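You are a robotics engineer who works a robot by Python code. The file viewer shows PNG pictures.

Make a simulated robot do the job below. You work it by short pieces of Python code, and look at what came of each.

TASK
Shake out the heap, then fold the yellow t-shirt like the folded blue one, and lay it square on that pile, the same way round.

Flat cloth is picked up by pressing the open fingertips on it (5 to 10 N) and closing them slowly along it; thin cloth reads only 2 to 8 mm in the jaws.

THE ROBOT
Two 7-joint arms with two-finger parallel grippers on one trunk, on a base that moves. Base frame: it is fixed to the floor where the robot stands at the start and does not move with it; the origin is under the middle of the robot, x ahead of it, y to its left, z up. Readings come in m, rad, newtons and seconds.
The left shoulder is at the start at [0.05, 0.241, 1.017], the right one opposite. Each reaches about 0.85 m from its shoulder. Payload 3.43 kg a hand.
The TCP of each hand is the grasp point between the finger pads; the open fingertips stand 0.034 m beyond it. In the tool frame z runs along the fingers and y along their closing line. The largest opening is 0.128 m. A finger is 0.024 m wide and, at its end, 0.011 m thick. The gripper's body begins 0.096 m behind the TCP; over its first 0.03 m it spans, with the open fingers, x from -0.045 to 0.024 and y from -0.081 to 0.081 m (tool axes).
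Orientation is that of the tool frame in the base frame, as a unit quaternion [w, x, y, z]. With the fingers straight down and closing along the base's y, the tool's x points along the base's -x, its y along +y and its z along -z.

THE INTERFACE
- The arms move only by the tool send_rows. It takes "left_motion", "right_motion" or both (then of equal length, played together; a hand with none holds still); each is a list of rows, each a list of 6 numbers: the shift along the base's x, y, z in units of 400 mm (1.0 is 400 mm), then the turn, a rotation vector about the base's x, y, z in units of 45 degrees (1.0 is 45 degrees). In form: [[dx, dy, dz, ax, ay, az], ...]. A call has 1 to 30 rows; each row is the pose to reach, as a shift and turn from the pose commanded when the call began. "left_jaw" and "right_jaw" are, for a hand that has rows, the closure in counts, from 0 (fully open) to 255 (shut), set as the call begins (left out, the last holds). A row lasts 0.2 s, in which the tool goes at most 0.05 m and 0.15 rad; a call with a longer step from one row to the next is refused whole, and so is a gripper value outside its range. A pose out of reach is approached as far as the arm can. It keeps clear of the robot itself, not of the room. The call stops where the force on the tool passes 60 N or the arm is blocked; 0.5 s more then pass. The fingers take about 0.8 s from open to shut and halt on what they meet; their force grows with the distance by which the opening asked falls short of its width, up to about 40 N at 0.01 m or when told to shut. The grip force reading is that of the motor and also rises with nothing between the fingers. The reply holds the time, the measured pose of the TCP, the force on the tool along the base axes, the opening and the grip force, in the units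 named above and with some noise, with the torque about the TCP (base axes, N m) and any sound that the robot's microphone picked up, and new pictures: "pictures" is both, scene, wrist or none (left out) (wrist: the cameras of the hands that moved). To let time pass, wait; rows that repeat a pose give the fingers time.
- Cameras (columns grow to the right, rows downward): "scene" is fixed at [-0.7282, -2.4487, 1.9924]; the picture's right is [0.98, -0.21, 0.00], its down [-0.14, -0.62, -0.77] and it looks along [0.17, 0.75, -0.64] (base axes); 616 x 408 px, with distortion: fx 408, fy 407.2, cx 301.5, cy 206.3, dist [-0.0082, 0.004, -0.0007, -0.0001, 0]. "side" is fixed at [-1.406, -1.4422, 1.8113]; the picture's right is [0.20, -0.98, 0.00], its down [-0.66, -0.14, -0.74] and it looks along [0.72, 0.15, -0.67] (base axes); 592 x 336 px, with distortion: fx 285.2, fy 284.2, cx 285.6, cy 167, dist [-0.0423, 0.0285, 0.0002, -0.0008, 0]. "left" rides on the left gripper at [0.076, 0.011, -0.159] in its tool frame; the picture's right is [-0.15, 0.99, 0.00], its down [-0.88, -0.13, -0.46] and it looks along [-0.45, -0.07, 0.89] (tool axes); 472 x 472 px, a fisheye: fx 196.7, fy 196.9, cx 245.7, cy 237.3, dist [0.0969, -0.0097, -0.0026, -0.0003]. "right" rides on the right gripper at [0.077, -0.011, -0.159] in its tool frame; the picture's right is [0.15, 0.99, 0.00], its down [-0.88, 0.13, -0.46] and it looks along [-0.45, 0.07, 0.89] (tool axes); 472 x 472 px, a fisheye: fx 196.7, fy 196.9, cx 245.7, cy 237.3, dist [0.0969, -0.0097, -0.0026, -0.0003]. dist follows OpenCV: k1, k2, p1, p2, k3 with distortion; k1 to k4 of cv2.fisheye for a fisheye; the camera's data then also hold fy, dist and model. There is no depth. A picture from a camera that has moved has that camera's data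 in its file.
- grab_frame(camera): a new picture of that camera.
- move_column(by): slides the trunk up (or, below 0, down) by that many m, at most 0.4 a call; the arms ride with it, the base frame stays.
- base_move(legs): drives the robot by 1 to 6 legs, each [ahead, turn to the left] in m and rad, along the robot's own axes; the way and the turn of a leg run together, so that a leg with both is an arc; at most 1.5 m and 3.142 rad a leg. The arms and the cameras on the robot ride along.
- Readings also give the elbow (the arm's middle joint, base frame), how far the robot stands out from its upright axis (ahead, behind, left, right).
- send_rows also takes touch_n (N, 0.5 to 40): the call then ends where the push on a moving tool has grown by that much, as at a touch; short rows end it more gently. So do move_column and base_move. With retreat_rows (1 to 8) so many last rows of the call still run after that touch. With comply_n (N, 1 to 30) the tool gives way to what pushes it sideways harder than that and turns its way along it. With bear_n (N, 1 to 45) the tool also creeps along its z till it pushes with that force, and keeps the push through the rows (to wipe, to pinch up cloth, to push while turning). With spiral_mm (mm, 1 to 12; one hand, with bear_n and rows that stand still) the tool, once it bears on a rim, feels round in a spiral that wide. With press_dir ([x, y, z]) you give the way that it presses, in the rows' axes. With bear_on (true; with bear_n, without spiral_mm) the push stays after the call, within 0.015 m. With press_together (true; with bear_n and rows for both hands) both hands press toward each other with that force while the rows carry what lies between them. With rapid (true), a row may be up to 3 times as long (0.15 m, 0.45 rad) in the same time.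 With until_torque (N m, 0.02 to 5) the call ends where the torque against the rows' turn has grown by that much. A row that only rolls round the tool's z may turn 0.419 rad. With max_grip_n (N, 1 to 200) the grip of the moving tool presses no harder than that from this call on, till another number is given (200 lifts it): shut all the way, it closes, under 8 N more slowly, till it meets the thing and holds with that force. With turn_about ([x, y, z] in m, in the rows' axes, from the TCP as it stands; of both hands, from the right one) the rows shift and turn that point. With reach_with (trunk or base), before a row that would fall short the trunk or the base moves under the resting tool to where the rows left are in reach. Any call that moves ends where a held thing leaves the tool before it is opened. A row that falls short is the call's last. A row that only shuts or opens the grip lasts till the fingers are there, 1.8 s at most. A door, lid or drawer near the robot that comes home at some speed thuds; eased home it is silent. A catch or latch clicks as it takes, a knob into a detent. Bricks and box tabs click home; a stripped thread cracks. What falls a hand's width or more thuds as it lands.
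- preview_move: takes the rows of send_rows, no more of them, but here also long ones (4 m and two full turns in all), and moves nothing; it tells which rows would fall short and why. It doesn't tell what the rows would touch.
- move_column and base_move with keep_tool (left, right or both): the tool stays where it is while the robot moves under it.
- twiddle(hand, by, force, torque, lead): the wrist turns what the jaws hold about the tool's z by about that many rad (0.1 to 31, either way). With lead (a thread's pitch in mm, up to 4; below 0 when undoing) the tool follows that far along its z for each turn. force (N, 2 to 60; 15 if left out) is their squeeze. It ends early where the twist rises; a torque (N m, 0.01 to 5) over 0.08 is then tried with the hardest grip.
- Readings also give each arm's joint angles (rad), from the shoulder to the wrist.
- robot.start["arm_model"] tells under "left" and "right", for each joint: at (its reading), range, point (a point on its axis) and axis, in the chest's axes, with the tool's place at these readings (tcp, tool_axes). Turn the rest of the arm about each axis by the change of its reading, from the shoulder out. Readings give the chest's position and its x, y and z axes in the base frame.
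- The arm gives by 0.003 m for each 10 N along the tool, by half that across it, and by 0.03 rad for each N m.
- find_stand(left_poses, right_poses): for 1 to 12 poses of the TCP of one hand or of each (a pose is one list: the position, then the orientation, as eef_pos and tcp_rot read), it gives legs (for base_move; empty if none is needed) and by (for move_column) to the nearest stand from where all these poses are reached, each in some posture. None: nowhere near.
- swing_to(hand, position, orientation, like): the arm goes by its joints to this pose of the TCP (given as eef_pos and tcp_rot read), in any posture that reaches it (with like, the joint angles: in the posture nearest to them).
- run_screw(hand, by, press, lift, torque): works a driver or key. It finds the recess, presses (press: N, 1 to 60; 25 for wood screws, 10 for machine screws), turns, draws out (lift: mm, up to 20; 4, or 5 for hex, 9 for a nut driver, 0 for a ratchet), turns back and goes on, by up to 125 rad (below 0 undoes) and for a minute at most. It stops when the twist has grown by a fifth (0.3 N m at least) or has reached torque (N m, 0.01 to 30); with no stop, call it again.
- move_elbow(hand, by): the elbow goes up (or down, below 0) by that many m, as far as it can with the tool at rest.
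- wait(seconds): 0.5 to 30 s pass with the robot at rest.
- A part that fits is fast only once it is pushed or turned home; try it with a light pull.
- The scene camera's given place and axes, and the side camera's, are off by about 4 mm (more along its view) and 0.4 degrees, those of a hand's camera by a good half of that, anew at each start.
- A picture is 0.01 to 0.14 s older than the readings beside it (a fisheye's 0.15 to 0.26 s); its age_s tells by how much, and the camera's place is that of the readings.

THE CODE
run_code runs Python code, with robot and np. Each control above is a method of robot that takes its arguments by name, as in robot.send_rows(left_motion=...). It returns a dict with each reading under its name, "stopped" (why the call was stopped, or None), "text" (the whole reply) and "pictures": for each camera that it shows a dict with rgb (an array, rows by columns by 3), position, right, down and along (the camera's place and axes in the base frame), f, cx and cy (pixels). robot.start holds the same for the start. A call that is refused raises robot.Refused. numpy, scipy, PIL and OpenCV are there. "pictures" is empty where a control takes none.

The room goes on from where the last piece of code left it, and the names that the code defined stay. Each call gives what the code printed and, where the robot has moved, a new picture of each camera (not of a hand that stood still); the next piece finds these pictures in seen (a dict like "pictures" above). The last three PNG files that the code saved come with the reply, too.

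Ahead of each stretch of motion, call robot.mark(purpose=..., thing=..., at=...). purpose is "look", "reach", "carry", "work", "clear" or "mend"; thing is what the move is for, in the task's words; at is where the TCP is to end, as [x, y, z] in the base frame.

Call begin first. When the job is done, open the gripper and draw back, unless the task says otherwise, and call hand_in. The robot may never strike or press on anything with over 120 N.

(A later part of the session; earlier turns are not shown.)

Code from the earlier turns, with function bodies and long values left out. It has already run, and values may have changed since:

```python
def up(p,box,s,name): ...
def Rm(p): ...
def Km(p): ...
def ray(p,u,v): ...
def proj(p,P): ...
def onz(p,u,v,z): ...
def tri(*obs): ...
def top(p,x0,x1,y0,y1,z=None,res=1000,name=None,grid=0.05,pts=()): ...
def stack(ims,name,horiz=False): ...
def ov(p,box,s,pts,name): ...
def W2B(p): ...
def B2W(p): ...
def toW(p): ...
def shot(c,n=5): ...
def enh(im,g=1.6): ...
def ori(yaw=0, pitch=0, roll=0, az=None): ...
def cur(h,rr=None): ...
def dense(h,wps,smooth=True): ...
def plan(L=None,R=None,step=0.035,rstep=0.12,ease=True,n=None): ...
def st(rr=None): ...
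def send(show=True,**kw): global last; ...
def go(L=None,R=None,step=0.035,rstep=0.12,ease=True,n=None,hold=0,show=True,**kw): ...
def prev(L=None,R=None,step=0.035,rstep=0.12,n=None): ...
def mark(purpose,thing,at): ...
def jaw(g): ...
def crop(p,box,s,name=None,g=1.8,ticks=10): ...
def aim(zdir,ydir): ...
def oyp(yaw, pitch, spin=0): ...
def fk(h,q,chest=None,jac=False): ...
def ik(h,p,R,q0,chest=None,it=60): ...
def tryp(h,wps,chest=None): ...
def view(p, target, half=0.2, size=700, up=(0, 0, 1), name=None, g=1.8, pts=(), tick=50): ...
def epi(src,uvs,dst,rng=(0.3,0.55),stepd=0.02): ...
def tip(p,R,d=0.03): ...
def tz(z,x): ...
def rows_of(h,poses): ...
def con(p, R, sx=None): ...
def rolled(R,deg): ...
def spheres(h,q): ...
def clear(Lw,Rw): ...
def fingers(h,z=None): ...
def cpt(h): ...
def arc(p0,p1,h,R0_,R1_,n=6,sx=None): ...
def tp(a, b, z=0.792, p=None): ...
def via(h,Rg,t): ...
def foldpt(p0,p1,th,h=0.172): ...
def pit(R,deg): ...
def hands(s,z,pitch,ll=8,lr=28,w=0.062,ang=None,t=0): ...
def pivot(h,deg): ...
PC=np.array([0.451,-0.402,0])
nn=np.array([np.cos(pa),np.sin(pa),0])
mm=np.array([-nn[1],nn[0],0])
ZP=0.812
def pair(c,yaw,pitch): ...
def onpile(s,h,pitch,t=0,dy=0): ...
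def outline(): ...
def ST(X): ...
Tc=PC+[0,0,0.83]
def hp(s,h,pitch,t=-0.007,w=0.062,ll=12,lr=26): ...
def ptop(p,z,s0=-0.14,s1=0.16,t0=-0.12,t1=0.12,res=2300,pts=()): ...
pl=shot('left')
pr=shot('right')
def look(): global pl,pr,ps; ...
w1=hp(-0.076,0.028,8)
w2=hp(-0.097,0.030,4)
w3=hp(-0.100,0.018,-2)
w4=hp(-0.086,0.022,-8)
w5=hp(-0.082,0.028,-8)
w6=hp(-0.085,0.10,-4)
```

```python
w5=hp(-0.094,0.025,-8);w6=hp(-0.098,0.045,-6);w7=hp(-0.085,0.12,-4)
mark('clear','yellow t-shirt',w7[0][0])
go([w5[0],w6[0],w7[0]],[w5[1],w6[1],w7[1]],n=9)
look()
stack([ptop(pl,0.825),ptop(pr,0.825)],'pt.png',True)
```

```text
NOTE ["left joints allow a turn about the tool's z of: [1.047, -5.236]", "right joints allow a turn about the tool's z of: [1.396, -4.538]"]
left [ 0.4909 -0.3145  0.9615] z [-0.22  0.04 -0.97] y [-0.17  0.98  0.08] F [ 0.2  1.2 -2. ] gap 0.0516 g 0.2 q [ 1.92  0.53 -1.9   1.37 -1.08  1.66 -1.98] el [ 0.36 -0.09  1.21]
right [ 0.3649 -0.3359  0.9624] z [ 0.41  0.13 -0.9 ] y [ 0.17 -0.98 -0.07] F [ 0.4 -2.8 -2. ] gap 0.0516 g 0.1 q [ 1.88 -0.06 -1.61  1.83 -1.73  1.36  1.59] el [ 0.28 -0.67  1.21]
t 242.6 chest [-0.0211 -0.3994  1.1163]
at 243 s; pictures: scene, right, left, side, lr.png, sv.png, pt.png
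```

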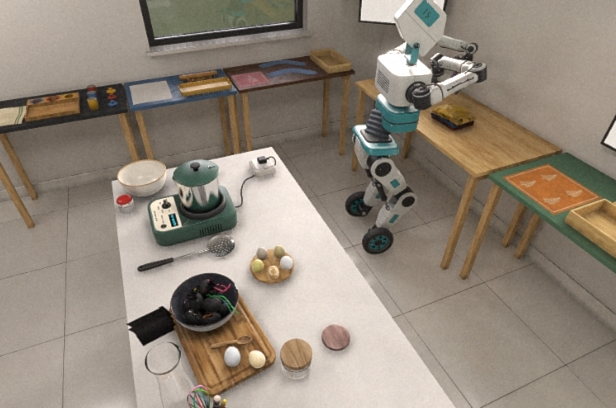

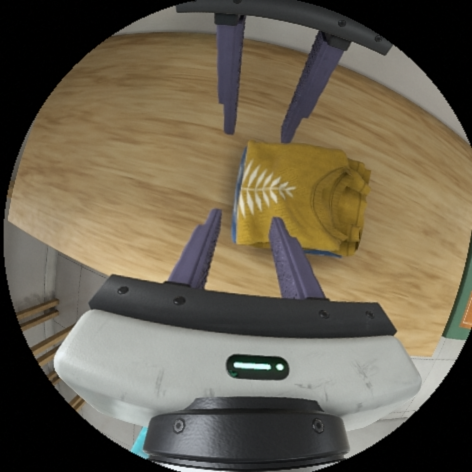

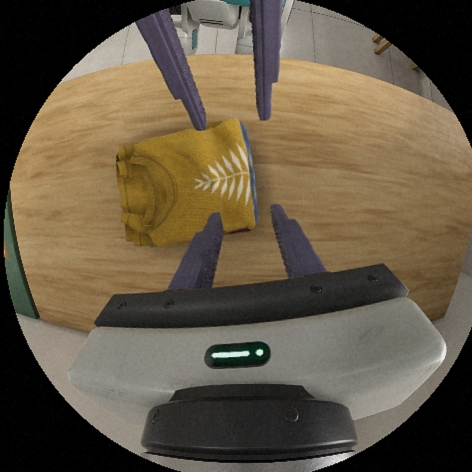

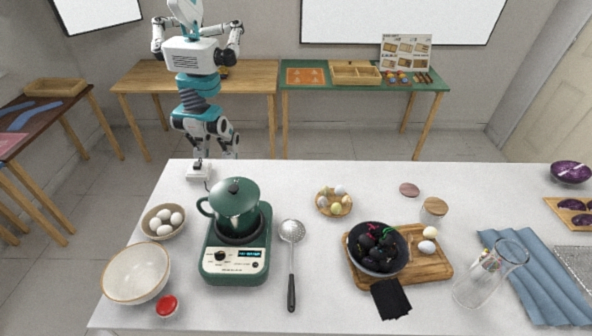

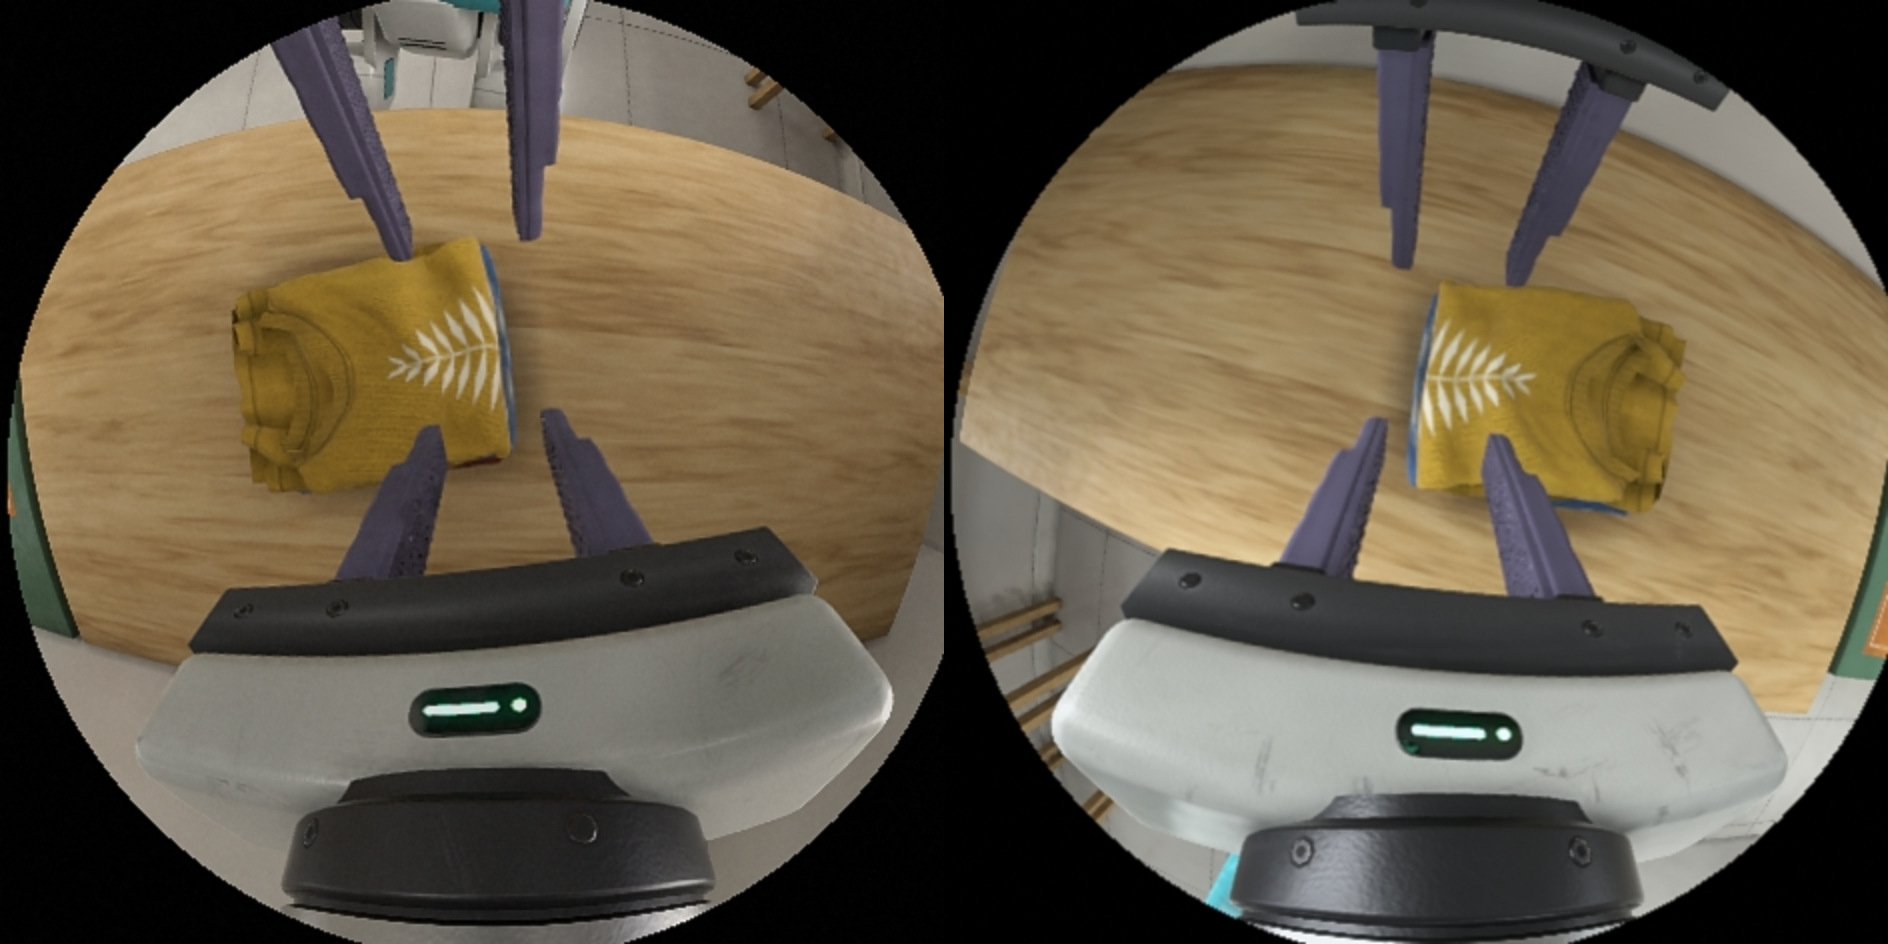

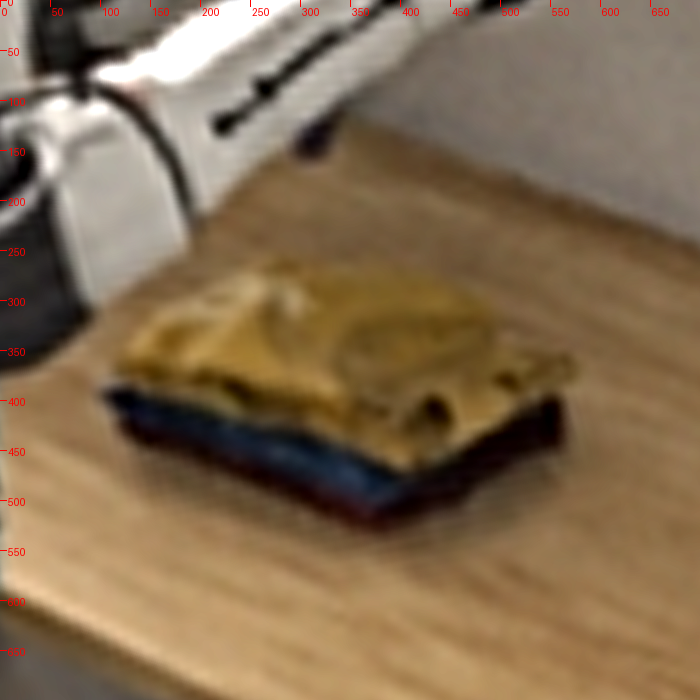

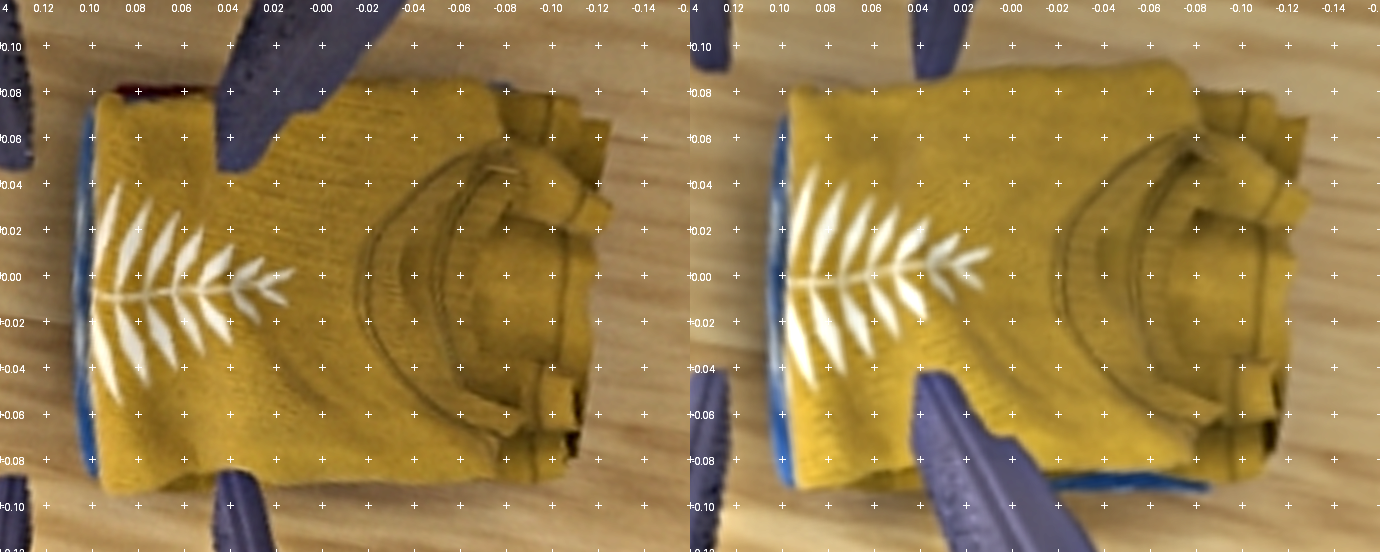

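```python
import cv2
pl=shot('left',8);pr=shot('right',8)
zs=np.arange(0.805,0.885,0.002)
def raw(p,z):
    im=np.asarray(ptop(p,z)).astype(np.float32)
    return im
A0=raw(pl,0.83);print(A0.shape)
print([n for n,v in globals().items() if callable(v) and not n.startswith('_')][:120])
stack([ptop(pl,0.85),ptop(pr,0.85)],'pt.png',True)
stack([ptop(pl,0.865),ptop(pr,0.865)],'pt2.png',True)
```

```text
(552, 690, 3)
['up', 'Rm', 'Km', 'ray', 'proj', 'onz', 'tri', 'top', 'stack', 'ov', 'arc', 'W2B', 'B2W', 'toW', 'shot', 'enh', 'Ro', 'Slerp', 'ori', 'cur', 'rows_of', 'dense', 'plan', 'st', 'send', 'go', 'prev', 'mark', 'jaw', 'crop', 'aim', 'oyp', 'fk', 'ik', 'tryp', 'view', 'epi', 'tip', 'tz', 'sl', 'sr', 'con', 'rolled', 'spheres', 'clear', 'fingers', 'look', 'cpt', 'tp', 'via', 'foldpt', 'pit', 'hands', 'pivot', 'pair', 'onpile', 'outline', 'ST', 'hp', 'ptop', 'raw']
at 243 s; pictures: pt.png, pt2.png
```

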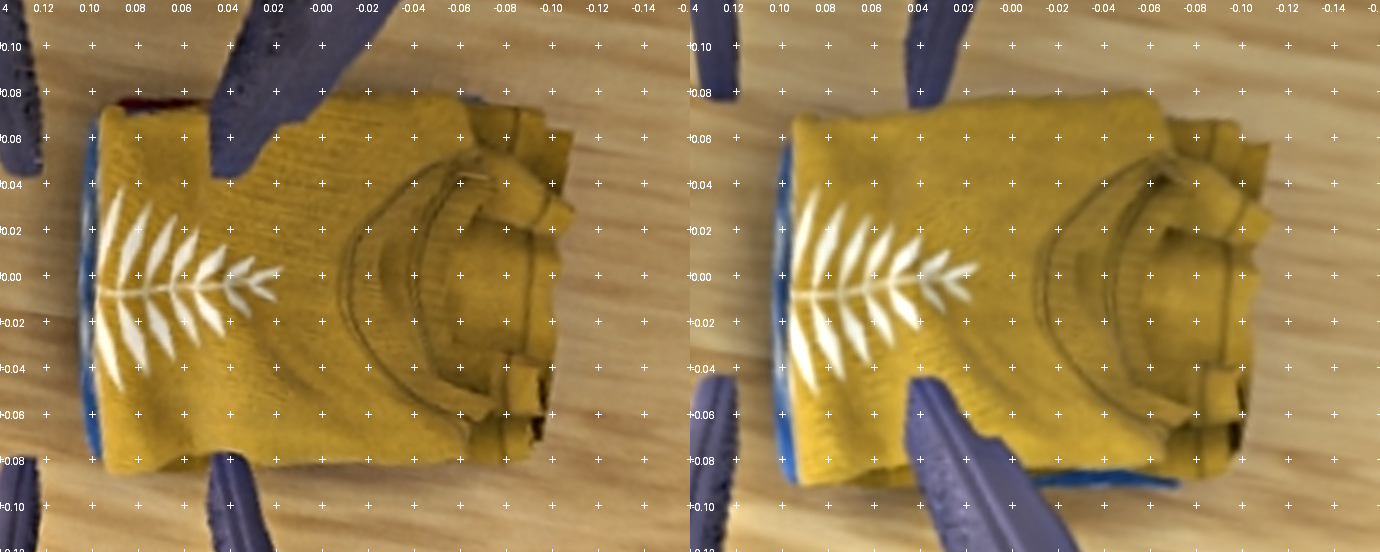

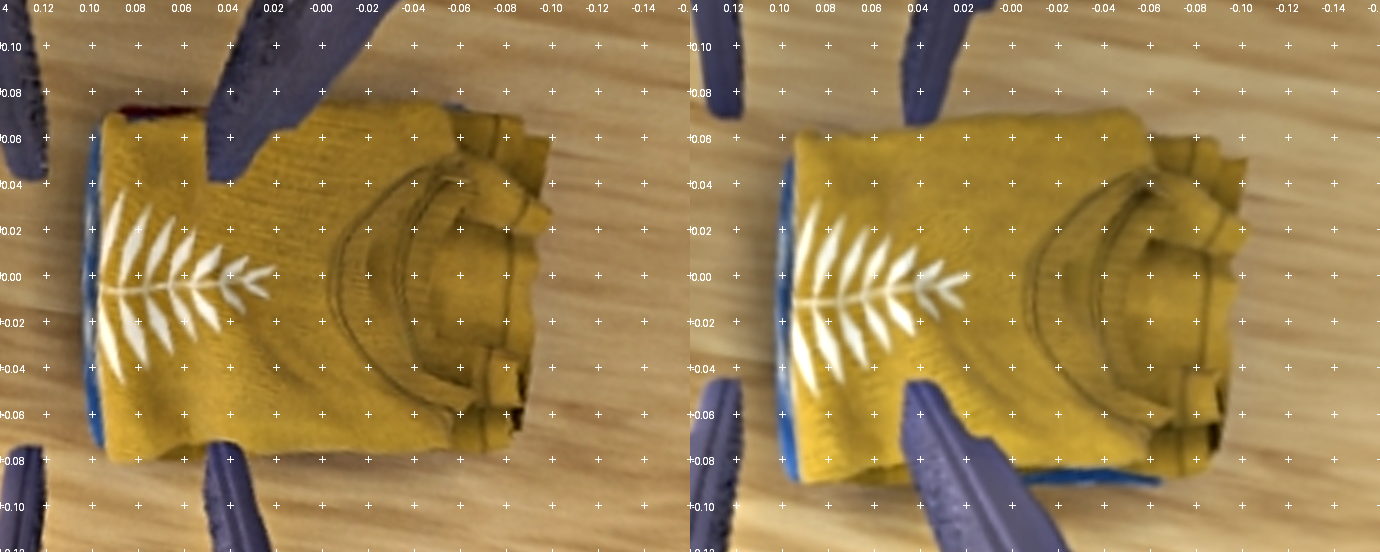

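```python
from scipy.ndimage import gaussian_filter as gf, map_coordinates as mc
def hmap(pl,pr,name='hm.png',zs=np.arange(0.808,0.884,0.002),res=1000,sig=6):
    S,T=np.meshgrid(np.arange(-0.12,0.14,1/res),np.arange(0.11,-0.11,-1/res))
    sc=[]
    gl=pl['rgb'].astype(float).mean(2);gr=pr['rgb'].astype(float).mean(2)
    for z in zs:
        X=PC[None,:]+S.reshape(-1,1)*nn+T.reshape(-1,1)*mm;X[:,2]=z
        ims=[]
        for p,g in ((pl,gl),(pr,gr)):
            uv=np.asarray(proj(p,X));I=np.log(mc(g,[uv[:,1],uv[:,0]],order=1)+5).reshape(S.shape)
            ims.append(gf(I,0.8)-gf(I,5))
        a,b=ims
        sc.append(gf(a*b,sig)/np.sqrt(gf(a*a,sig)*gf(b*b,sig)+1e-9))
    sc=np.array(sc);Z=zs[sc.argmax(0)];C=sc.max(0)
    print('t\\s  '+' '.join('%4d'%round(s*1000) for s in S[0,20::15]))
    for i in range(25,200,15):
        print('%4d '%round(T[i,0]*1000)+' '.join(('%4d'%round((Z[i,j]-ZP)*1000) if C[i,j]>0.55 else '   .') for j in range(20,S.shape[1],15)))
    return Z,C
Z,C=hmap(pl,pr)
```

```text
t\s  -100  -85  -70  -55  -40  -25  -10    5   20   35   50   65   80   95  110  125
  85    .    .   20   14    .    .    .    .   24   22   38    .   64   14   56   58
  70    .    .   20   16    .    .    .    .    .    .    .    .    .   70   20   68
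  55   -4    .    .    .    .    .    .    .    .   32   30    .    .    .   22   70
  40    .   18   28    .    .    .    .    .    .   28   26   10   42   36    .   34
  25   -4   16   22   30   42    .    .    .   26   26   14    4    6   22   20   38
  10   -4   14   20   32   40   40   40    .   18   22    .    .   10   24   26   32
  -5    .    .   34    .   46   42   40    .    .    .    .    .   20    .    .   38
 -20   50   48   46   50   54   46   42   54   48   50   40    .    .    .    .    .
 -35   46   50   46   46    .   52   46   44   44   40   36   26    .    .    .    .
 -50   32   44   38    .    .    .   46   42   40   40   34   32    .    .    .    .
 -65   38   40   30   22    .    .    .   42   38   38   34   30   24    .    .    .
 -80   34   30   18   18    .    .    .    .   32   34   30    .    .    .   64    .
at 243 s; pictures: none, as the robot has not moved
```

```python
print(ST(pl['position']),ST(pr['position']))
def patch(p,s,t,z,half=0.02,res=1000):
    S,T=np.meshgrid(np.arange(s-half,s+half,1/res),np.arange(t+half,t-half,-1/res))
    X=PC[None,:]+S.reshape(-1,1)*nn+T.reshape(-1,1)*mm;X[:,2]=z
    uv=np.asarray(proj(p,X));I=np.log(mc(p['rgb'].astype(float).mean(2),[uv[:,1],uv[:,0]],order=1)+5).reshape(S.shape)
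    I=gf(I,0.8)-gf(I,6);I-=I.mean();return I/np.linalg.norm(I)
def bestz(s,t,z0,z1,half=0.02):
    out=[]
    for z in np.arange(z0,z1,0.001):
        a=patch(pl,s,t,z,half)
        for ds in (-0.004,-0.003,-0.002,-0.001,0,0.001,0.002,0.003,0.004):
            b=patch(pr,s+ds,t,z,half);n0=min(a.shape[0],b.shape[0]);n1=min(a.shape[1],b.shape[1])
            out.append(((a[:n0,:n1]*b[:n0,:n1]).sum(),z,ds))
    return np.round(max(out),4)
for s,t in ((-0.19,0),(0.18,0),(0.08,0.14),(0.08,-0.14),(-0.2,0.03)):
    print('table',s,t,bestz(s,t,0.75,0.81,0.03))
for s,t in ((-0.085,-0.007),(-0.07,-0.005),(-0.055,-0.005),(-0.04,-0.003),(-0.025,0),(0.015,0),(0.03,0.03),(0.03,-0.04),(0.06,0.05),(0.06,-0.06),(0.1,0)):
    print('top',s,t,bestz(s,t,0.81,0.89,0.012))
pts=[]
for s,t,z in ((-0.04,-0.003,0.864),(-0.04,-0.003,0.85),(-0.095,0.075,0.84),(-0.095,-0.09,0.812),(-0.095,-0.09,0.78)):
    X=PC+s*nn+t*mm;X[2]=z;pts.append(X)
ps=shot('scene',12)
view(ps,Tc,0.16,size=900,pts=pts)['im'].save('sv.png')
```

```text
[-0.0771  0.0121  1.1341] [-0.0784 -0.0722  1.1394]
table -0.19 0 [0.9831 0.775  0.002 ]
table 0.18 0 [0.9327 0.781  0.003 ]
table 0.08 0.14 [ 0.4378  0.792  -0.004 ]
table 0.08 -0.14 [0.3672 0.776  0.004 ]
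table -0.2 0.03 [0.9534 0.776  0.001 ]
top -0.085 -0.007 [0.9829 0.846  0.002 ]
top -0.07 -0.005 [0.9681 0.848  0.002 ]
top -0.055 -0.005 [0.9215 0.857  0.002 ]
top -0.04 -0.003 [0.9468 0.858  0.002 ]
top -0.025 0 [0.9398 0.855  0.002 ]
top 0.015 0 [0.9122 0.847  0.002 ]
top 0.03 0.03 [0.9358 0.846  0.002 ]
top 0.03 -0.04 [0.963 0.846 0.002]
top 0.06 0.05 [0.6946 0.849  0.004 ]
top 0.06 -0.06 [0.9066 0.841  0.003 ]
top 0.1 0 [0.9659 0.827  0.003 ]
at 243 s; pictures: sv.png
```

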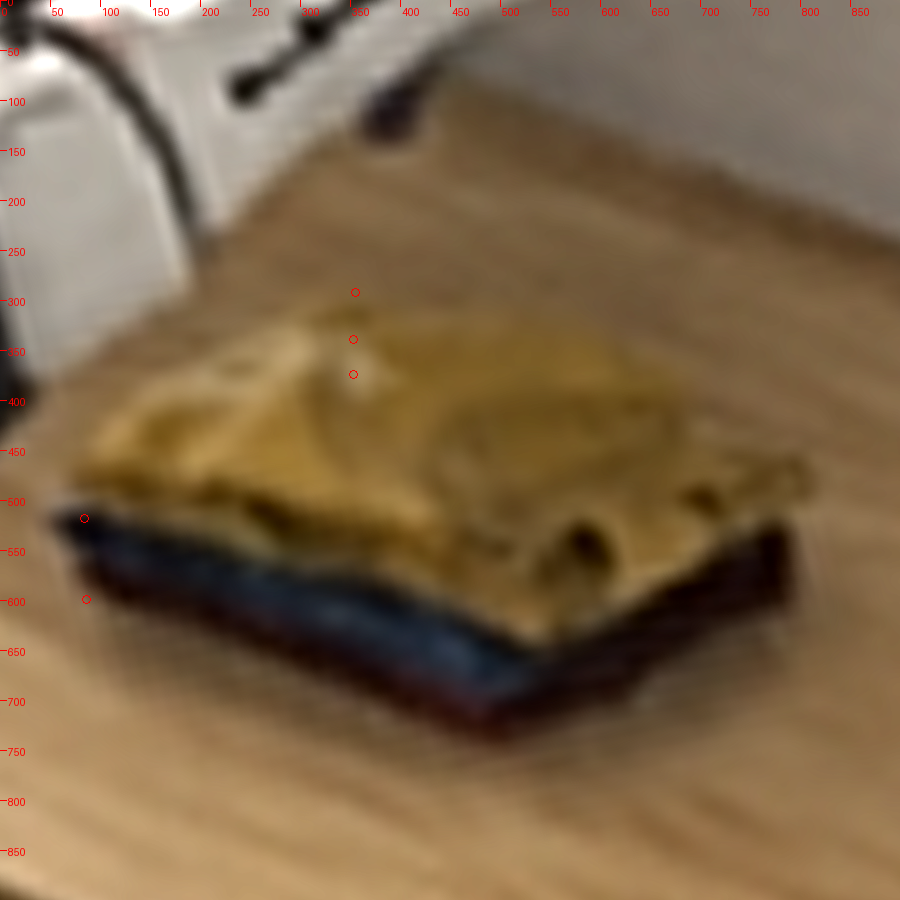

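```python
cands=[]
def scan(n,v,d=0):
    if isinstance(v,dict):
        if 'rgb' in v and 'position' in v and 'im' not in v:
            cands.append((n,v))
        elif d<2:
            for k2,x in v.items(): scan(n+'.'+str(k2),x,d+1)
for n,v in list(globals().items()):
    if n not in('cands',): scan(n,v)
good=[]
for n,p in cands:
    if p['rgb'].shape[0]!=472: continue
    try:
        X=np.array([PC+s*nn+t*mm+[0,0,0.812] for s in np.linspace(-0.08,0.08,7) for t in np.linspace(-0.06,0.06,5)])
        uv=np.asarray(proj(p,X)).astype(int)
        if uv.min()<0 or uv.max()>471: continue
        c=p['rgb'][uv[:,1],uv[:,0]].astype(float)
        fb=np.mean(c[:,2]>c[:,0]+15)
        if fb>0.4: good.append((np.linalg.norm(p['position']-Tc),n,p,fb))
    except Exception as e: pass
good.sort(key=lambda x:x[0])
print([(round(g[0],2),g[1],round(g[3],2)) for g in good])
if good:
    stack([ptop(g[2],0.812) for g in good[:2]],'blue.png',True)
stack([ptop(pl,0.845),ptop(pr,0.845)],'pt.png',True)
```

```text
[(np.float64(0.31), 'R1', np.float64(0.97)), (np.float64(0.41), 'R4', np.float64(1.0)), (np.float64(0.41), 'R6', np.float64(0.97)), (np.float64(0.49), 'L1', np.float64(0.83)), (np.float64(0.51), 'R0', np.float64(0.91)), (np.float64(0.6), 'L4', np.float64(0.77)), (np.float64(0.61), 'R2', np.float64(0.89)), (np.float64(0.65), 'L6', np.float64(0.83)), (np.float64(0.67), 'L0', np.float64(0.83)), (np.float64(0.69), 'L2', np.float64(0.8))]
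at 243 s; pictures: blue.png, pt.png
```

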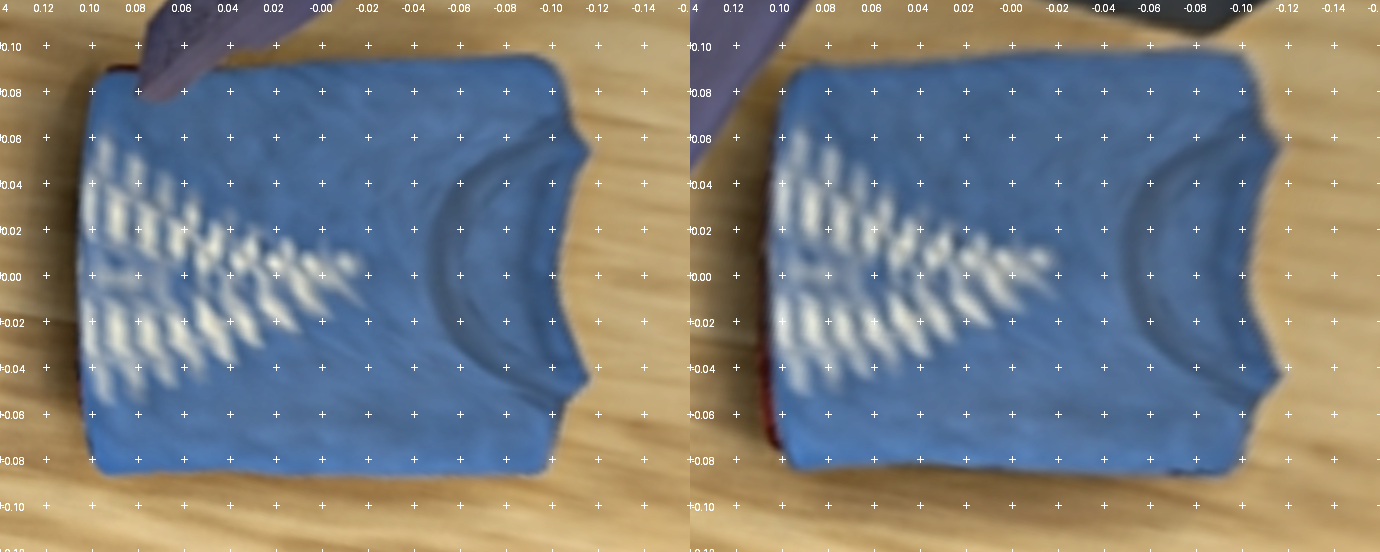

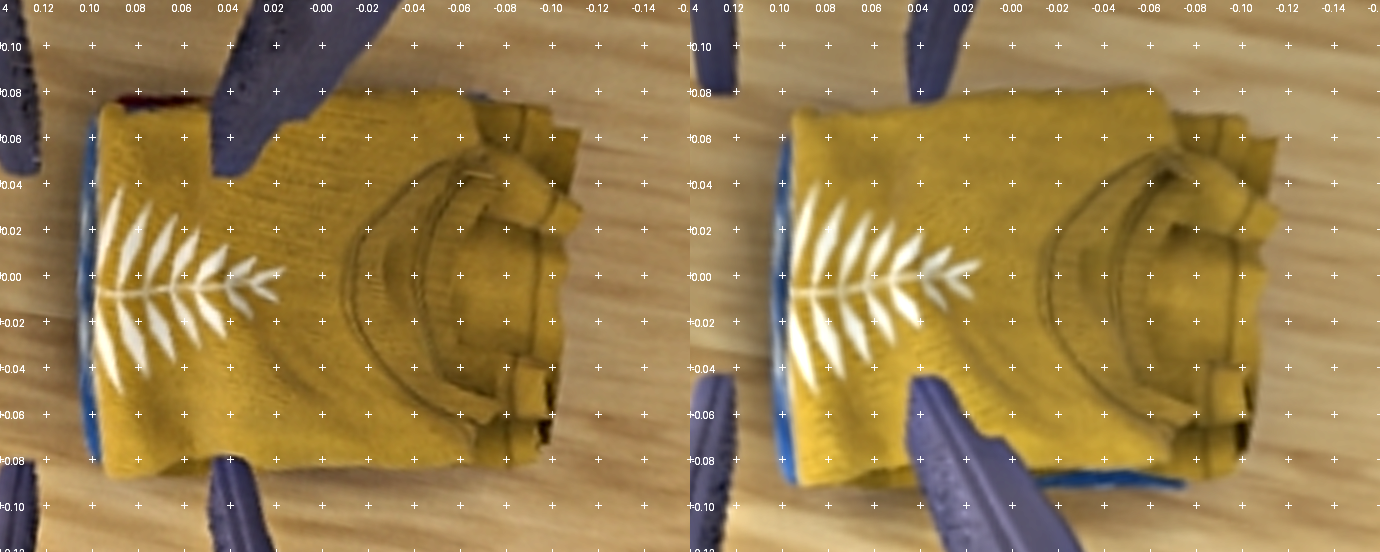

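```python
for s,t in ((0.09,0.068),(0.10,0.06),(0.09,0.035),(0.07,0.05),(0.055,0.065),(0.085,-0.075),(0.09,-0.05),(0.07,-0.06),(0.055,-0.07),(0.1,0.0),(0.1,-0.02),(0.05,0.0)):
    print('top',s,t,bestz(s,t,0.805,0.87,0.009))
for ll,lr,pt_ in ((12,20,-14),(10,16,-14),(12,20,-20)):
    a=hp(0.056,0.07,pt_,t=-0.004,w=0.077,ll=ll,lr=lr);b=hp(0.056,0.022,pt_,t=-0.004,w=0.077,ll=ll,lr=lr);c=hp(0.085,0.035,pt_-8,t=-0.004,w=0.077,ll=ll,lr=lr);d=hp(0.11,0.09,pt_,t=-0.004,w=0.077,ll=ll,lr=lr)
    Lw=[x[0] for x in (a,b,c,d)];Rw=[x[1] for x in (a,b,c,d)]
    print(ll,lr,pt_);clear(Lw,Rw);prev(Lw,Rw)
```

```text
top 0.09 0.068 [0.7272 0.829  0.003 ]
top 0.1 0.06 [0.9235 0.835  0.003 ]
top 0.09 0.035 [0.9375 0.844  0.003 ]
top 0.07 0.05 [0.6119 0.851  0.003 ]
top 0.055 0.065 [0.4418 0.846  0.001 ]
top 0.085 -0.075 [0.9348 0.837  0.003 ]
top 0.09 -0.05 [0.9474 0.846  0.004 ]
top 0.07 -0.06 [0.8983 0.84   0.003 ]
top 0.055 -0.07 [0.9421 0.843  0.003 ]
top 0.1 0.0 [0.9766 0.828  0.003 ]
top 0.1 -0.02 [0.9758 0.826  0.003 ]
top 0.05 0.0 [0.928 0.829 0.003]
12 20 -14
gaps [0.048, 0.054, 0.054, 0.054, 0.038, 0.045, 0.043, 0.04]
left hand would fall short: row 7, 8, 9, 10 (row 7: the arm is stretched; short by 0.016 m and 0.052 rad; no clear posture reaches the last pose from here; it does with the base 0.2 m ahead and 0.0 to the left and the trunk moved by -0.15; it does with the tool turned by [-0.471, -0.209, 0.105] rad about the base axes; with reach_with the robot looks for a place from which the rows are in reach)
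10 16 -14
gaps [0.037, 0.032, 0.032, 0.032, 0.022, 0.032, 0.029, 0.026]
left hand would fall short: row 7, 8, 9, 10 (row 7: the arm would meet the robot's body; short by 0.01 m and 0.035 rad; no clear posture reaches the last pose from here; it does with the base 0.2 m ahead and 0.0 to the left; it does with the tool turned by [-0.471, -0.192, 0.087] rad about the base axes; with reach_with the robot looks for a place from which the rows are in reach)
12 20 -20
gaps [0.048, 0.038, 0.038, 0.038, 0.04, 0.055, 0.051, 0.048]
left hand would fall short: row 5, 6, 7, 8, 9, 10 (row 5: the arm would meet the robot's body; short by 0.014 m and 0.017 rad; no clear posture reaches the last pose from here; it does with the base 0.2 m ahead and 0.0 to the left and the trunk moved by -0.15; it does with the tool turned by [-0.209, -0.471, -0.052] rad about the base axes; with reach_with the robot looks for a place from which the rows are in reach)
at 243 s; pictures: scene, side
```

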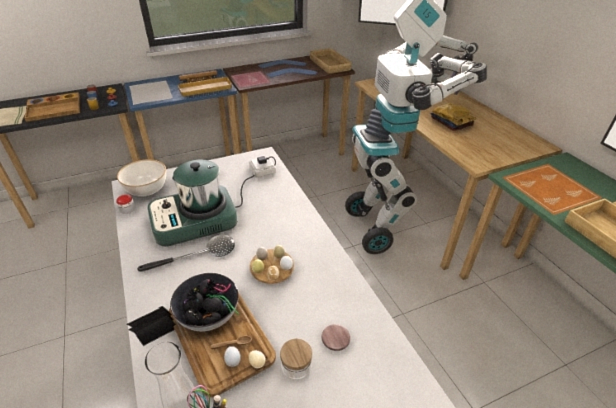

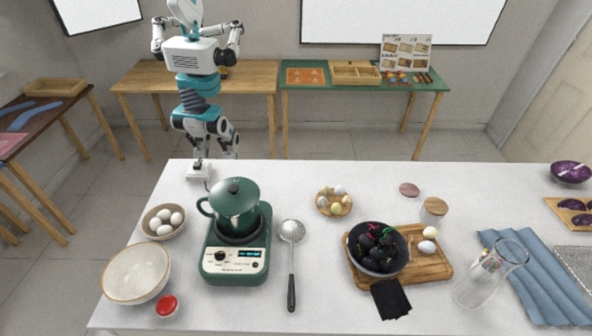

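```python
for ll,lr,pt_ in ((6,26,-10),(10,22,-8),(3,28,-12),(8,24,-12)):
    kw=dict(t=-0.004,w=0.076,ll=ll,lr=lr)
    a=hp(0.056,0.07,pt_,**kw);b=hp(0.056,0.022,pt_,**kw);c=hp(0.085,0.04,pt_,**kw);d=hp(0.11,0.06,pt_+6,**kw);e=hp(0.10,0.12,pt_+14,**kw)
    Lw=[x[0] for x in (a,b,c,d,e)];Rw=[x[1] for x in (a,b,c,d,e)]
    print(ll,lr,pt_);clear(Lw,Rw);prev(Lw,Rw)
```

```text
6 26 -10
gaps [0.048, 0.053, 0.053, 0.053, 0.053, 0.053, 0.053, 0.053, 0.053, 0.053]
every row is in reach
10 22 -8
gaps [0.048, 0.052, 0.052, 0.052, 0.052, 0.052, 0.052, 0.052, 0.052, 0.052]
every row is in reach
3 28 -12
gaps [0.047, 0.051, 0.051, 0.051, 0.051, 0.051, 0.051, 0.051, 0.051, 0.051]
every row is in reach
8 24 -12
gaps [0.048, 0.053, 0.053, 0.053, 0.053, 0.053, 0.053, 0.053, 0.053, 0.053]
every row is in reach
at 243 s; pictures: scene, side
```

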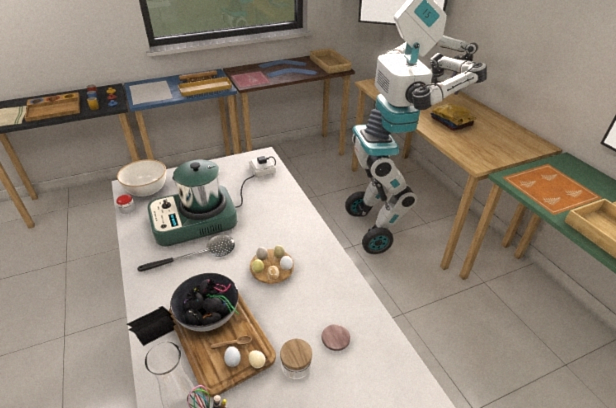

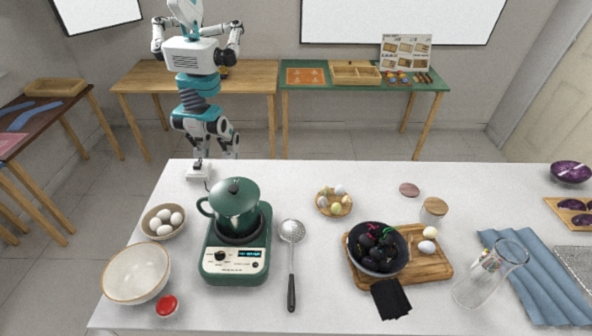

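```python
KW=dict(t=-0.003,w=0.075,ll=10,lr=22)
a0=hp(0.02,0.10,-6,**KW);a=hp(0.056,0.055,-8,**KW)
mark('mend','yellow t-shirt',a[0][0])
go([a0[0],a[0]],[a0[1],a[1]],left_jaw=jaw(0.04),right_jaw=jaw(0.04))
look()
for h in ('left','right'):
    print(h,[np.round(ST(x),4) for x in fingers(h)][::2])
print(ST(pl['position']),ST(pr['position']))
stack([ptop(pl,0.84,s0=0.0,s1=0.15,res=4000),ptop(pr,0.84,s0=0.0,s1=0.15,res=4000)],'pt.png',True)
```

```text
NOTE ["left joints allow a turn about the tool's z of: [0.873, -5.236]", "right joints allow a turn about the tool's z of: [2.094, -4.363]"]
left [ 0.5297 -0.4496  0.901 ] z [-0.2   0.1  -0.98] y [-0.17  0.98  0.14] F [ 0.   0.6 -0.5] gap 0.0397 g 0.0 q [ 1.73 -0.01 -1.93  0.72 -1.11  1.66 -2.07] el [ 0.37 -0.25  1.16]
right [ 0.3804 -0.4755  0.9015] z [ 0.35  0.19 -0.92] y [ 0.17 -0.98 -0.14] F [0.2 0.2 0.3] gap 0.0397 g 0.0 q [ 1.72  0.44 -1.72  2.09 -1.84  1.2   1.38] el [ 0.24 -0.81  1.16]
t 244.3 chest [-0.0211 -0.3993  1.1163]
left [array([0.075 , 0.0754, 0.863 ]), array([0.0757, 0.0517, 0.8672]), array([0.0357, 0.0752, 0.8685]), array([0.0364, 0.0516, 0.8727])]
right [array([ 0.0358, -0.0804,  0.8686]), array([ 0.037 , -0.0582,  0.8776]), array([ 0.0751, -0.0803,  0.8631]), array([ 0.0763, -0.0581,  0.8721])]
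[0.0723 0.0209 1.0716] [ 0.0738 -0.071   1.0777]
at 244 s; pictures: scene, right, left, side, lr.png, sv.png, pt.png
```

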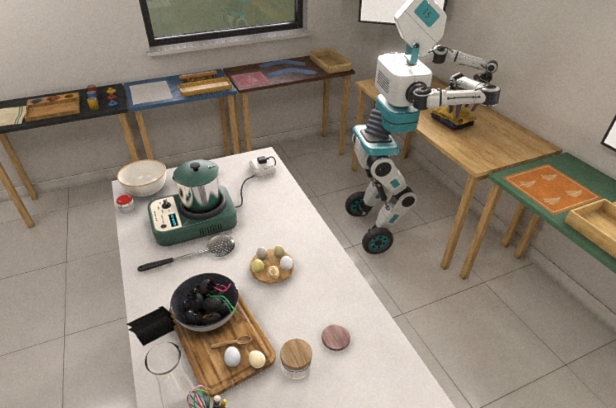

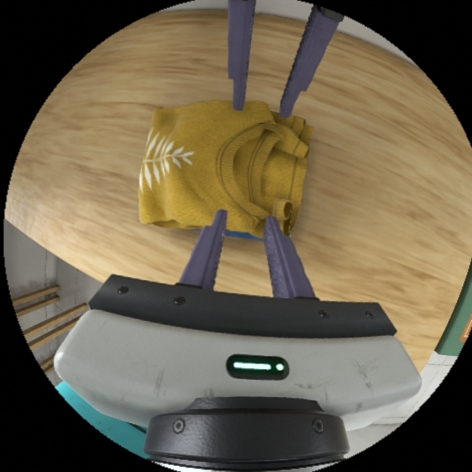

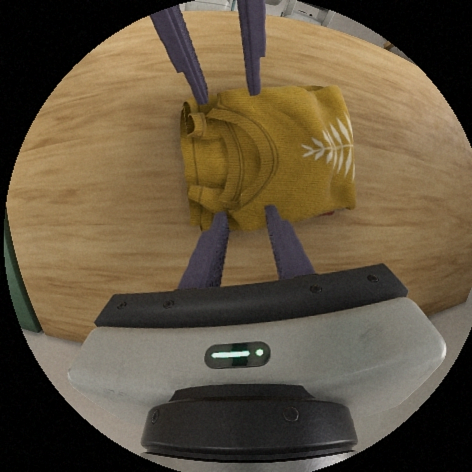

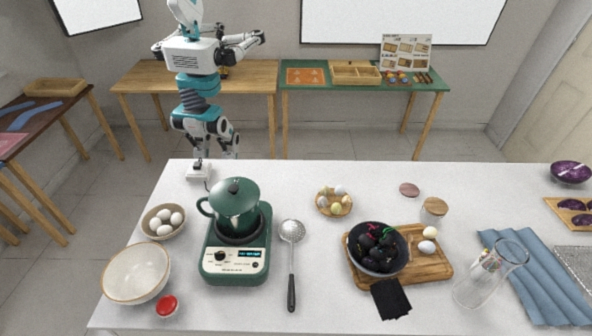

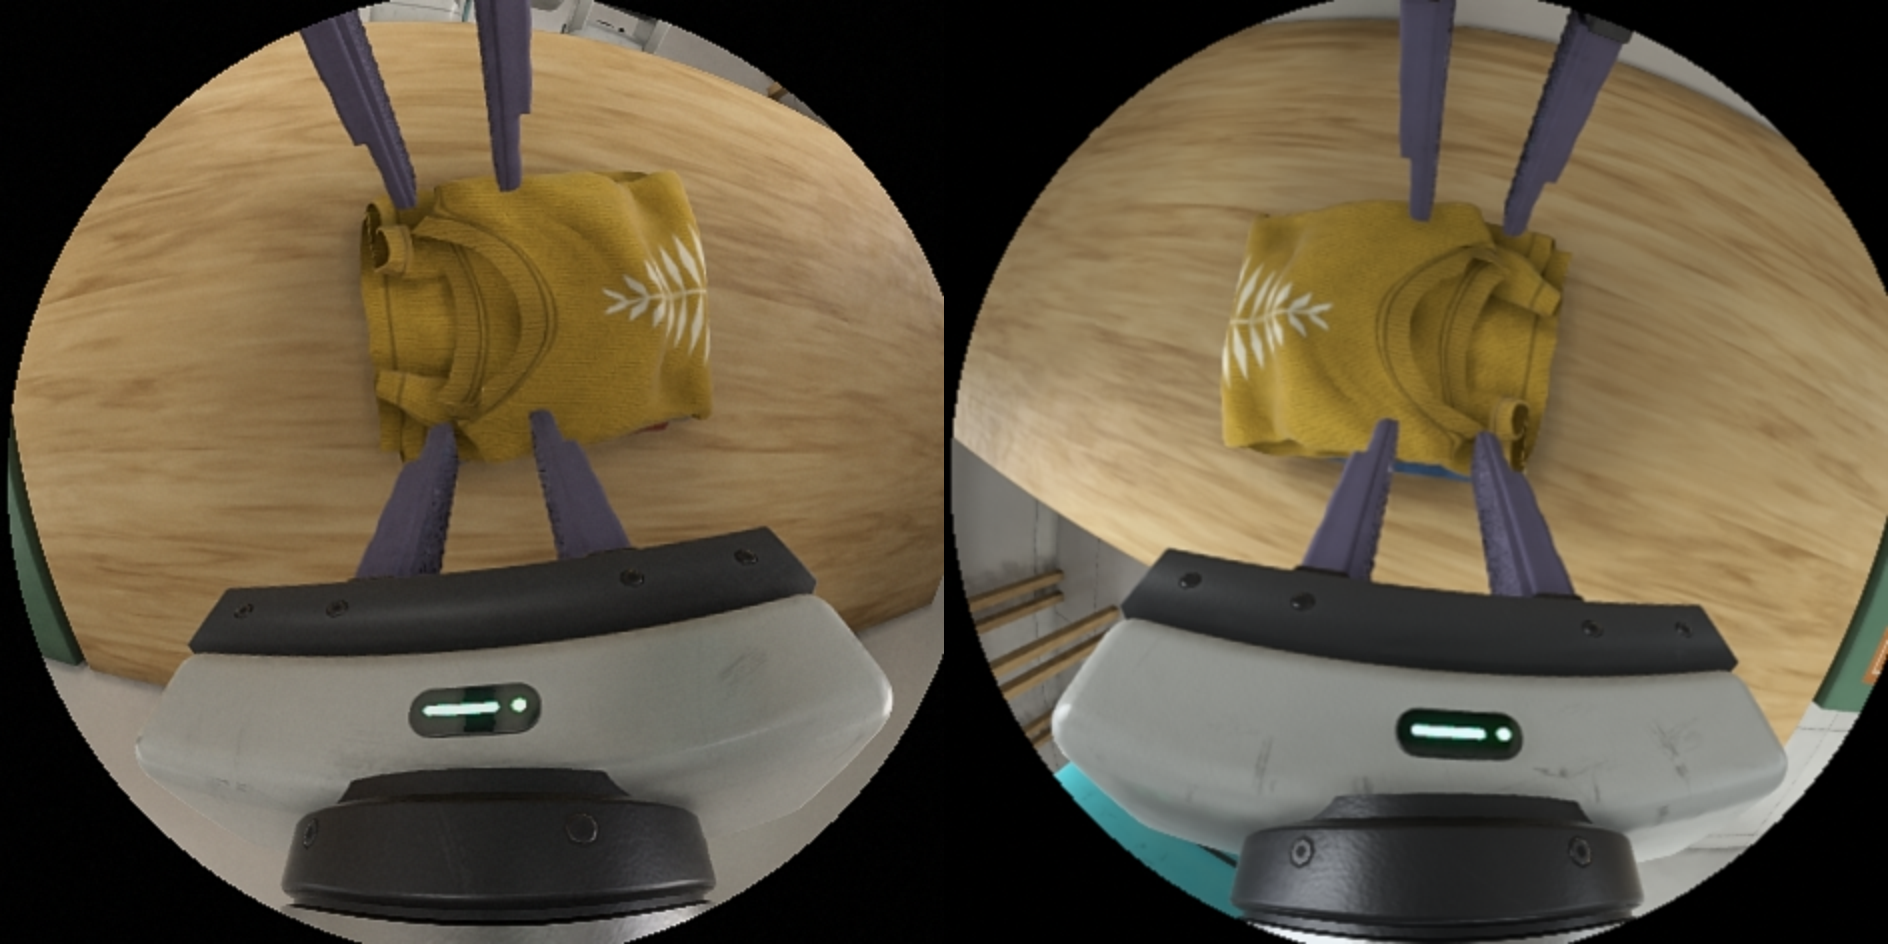

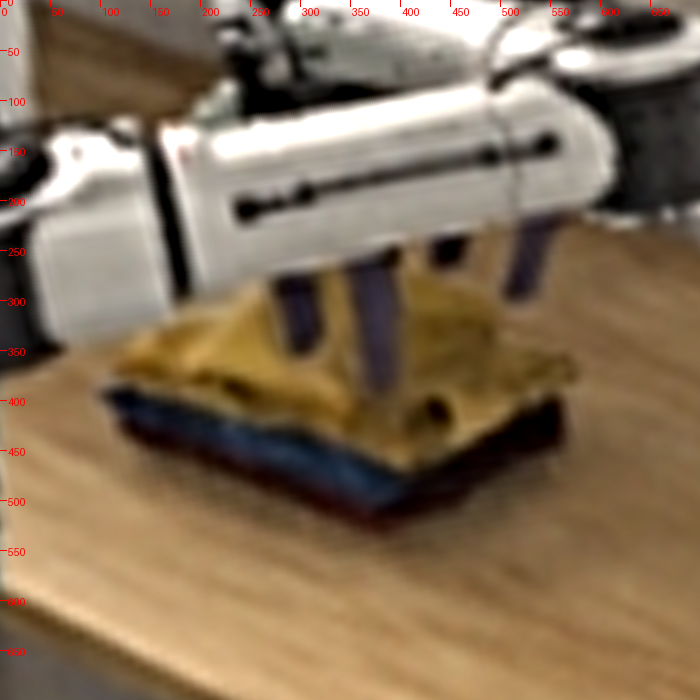

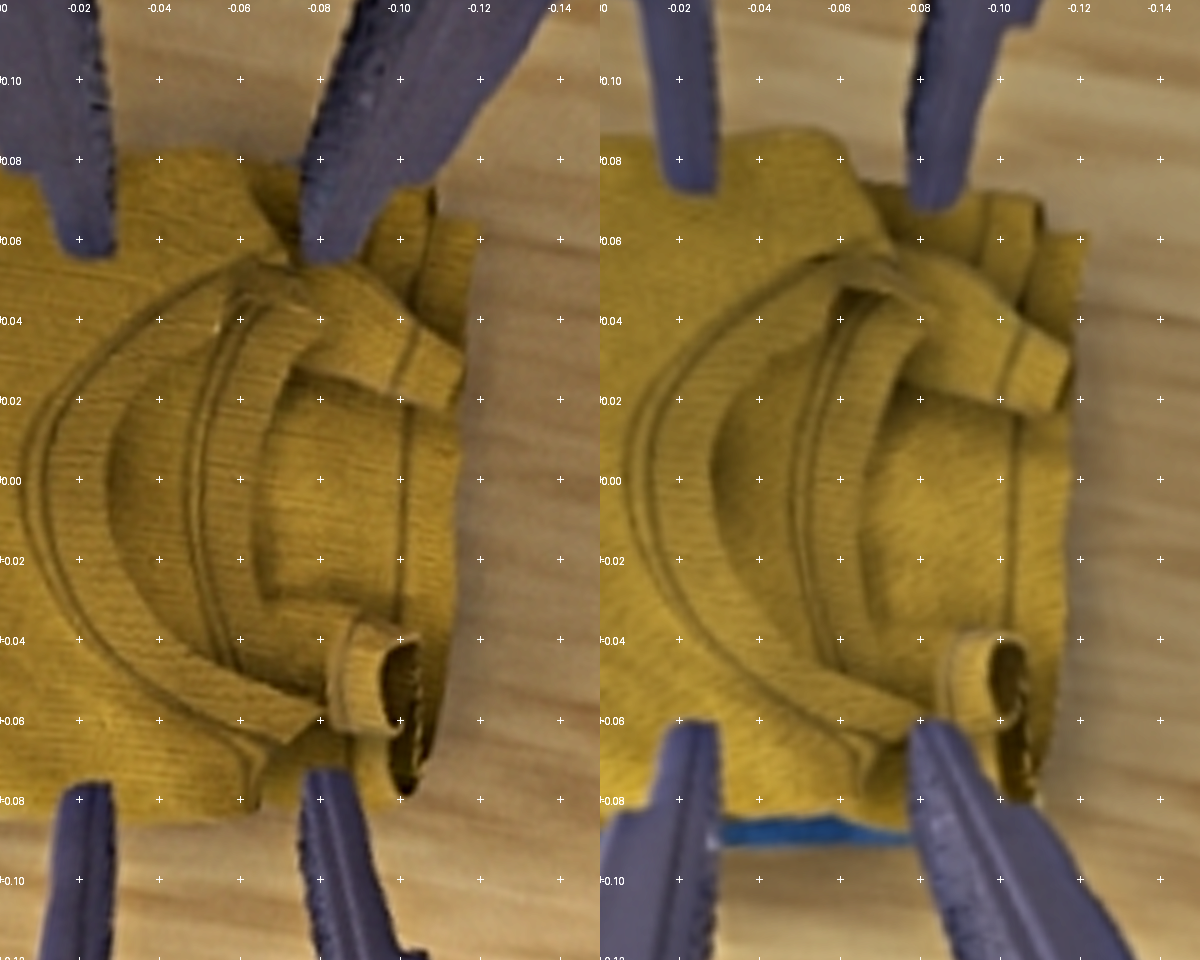

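```python
KW=dict(t=-0.0025,w=0.0795,ll=10,lr=21)
def hq(s,dh,pitch,**k):
    kk=dict(KW);kk.update(k)
    return (hp(s+0.001,0.024+dh,pitch,**kk)[0],hp(s,0.0195+dh,pitch,**kk)[1])
b0=hq(0.054,0.02,-2);b=hq(0.054,0,0)
mark('mend','yellow t-shirt',b[0][0])
go([b0[0],b[0]],[b0[1],b[1]],n=5)
pl0=shot('left',3);pr0=shot('right',3)
go([b[0]],[b[1]],n=1,hold=4,ease=False,left_jaw=255,right_jaw=255,max_grip_n=7)
look()
for h in ('left','right'):
    print(h,[np.round(ST(x),4) for x in fingers(h)][::2])
stack([ptop(p,0.84,s0=0.0,s1=0.14,res=3300) for p in (pl0,pr0,pl,pr)],'pt.png',True)
```

```text
NOTE ["left joints allow a turn about the tool's z of: [0.873, -5.236]", "right joints allow a turn about the tool's z of: [2.094, -4.538]"]
left [ 0.5344 -0.4436  0.8719] z [-0.17 -0.03 -0.99] y [-0.17  0.99  0.  ] F [-0.1  0.   0.1] gap 0.0397 g 0.0 q [ 1.7   0.14 -1.9   0.92 -1.13  1.48 -2.06] el [ 0.38 -0.21  1.15]
right [ 0.3776 -0.47    0.8671] z [ 0.35  0.06 -0.93] y [ 0.17 -0.99 -0.  ] F [-0.8 -1.8  1.9] gap 0.0397 g 0.4 q [ 1.72  0.3  -1.8   2.04 -1.9   1.27  1.45] el [ 0.26 -0.78  1.16]
t 245.7 chest [-0.0212 -0.3995  1.1165]
NOTE ["left joints allow a turn about the tool's z of: [0.873, -5.236]", "right joints allow a turn about the tool's z of: [1.92, -4.538]"]
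left [ 0.5342 -0.4428  0.8711] z [-0.17 -0.03 -0.98] y [-0.17  0.98 -0.  ] F [-1.   0.7 -0.5] gap 0.0151 g 0.1 q [ 1.69  0.14 -1.9   0.92 -1.13  1.48 -2.06] el [ 0.38 -0.21  1.15]
right [ 0.376  -0.4692  0.8671] z [ 0.36  0.06 -0.93] y [ 0.17 -0.99  0.  ] F [-0.5 -1.6  1.5] gap 0.024 g 0.3 q [ 1.72  0.29 -1.81  2.04 -1.91  1.28  1.46] el [ 0.26 -0.77  1.16]
t 247.6 chest [-0.0212 -0.3993  1.1165]
left [array([0.0619, 0.081 , 0.8355]), array([0.062 , 0.0574, 0.8397]), array([0.0468, 0.0809, 0.8355]), array([0.0469, 0.0573, 0.8397])]
right [array([ 0.0416, -0.0843,  0.831 ]), array([ 0.0415, -0.0619,  0.8397]), array([ 0.0656, -0.0843,  0.8311]), array([ 0.0655, -0.0619,  0.8398])]
at 248 s; pictures: scene, right, left, side, lr.png, sv.png, pt.png
```

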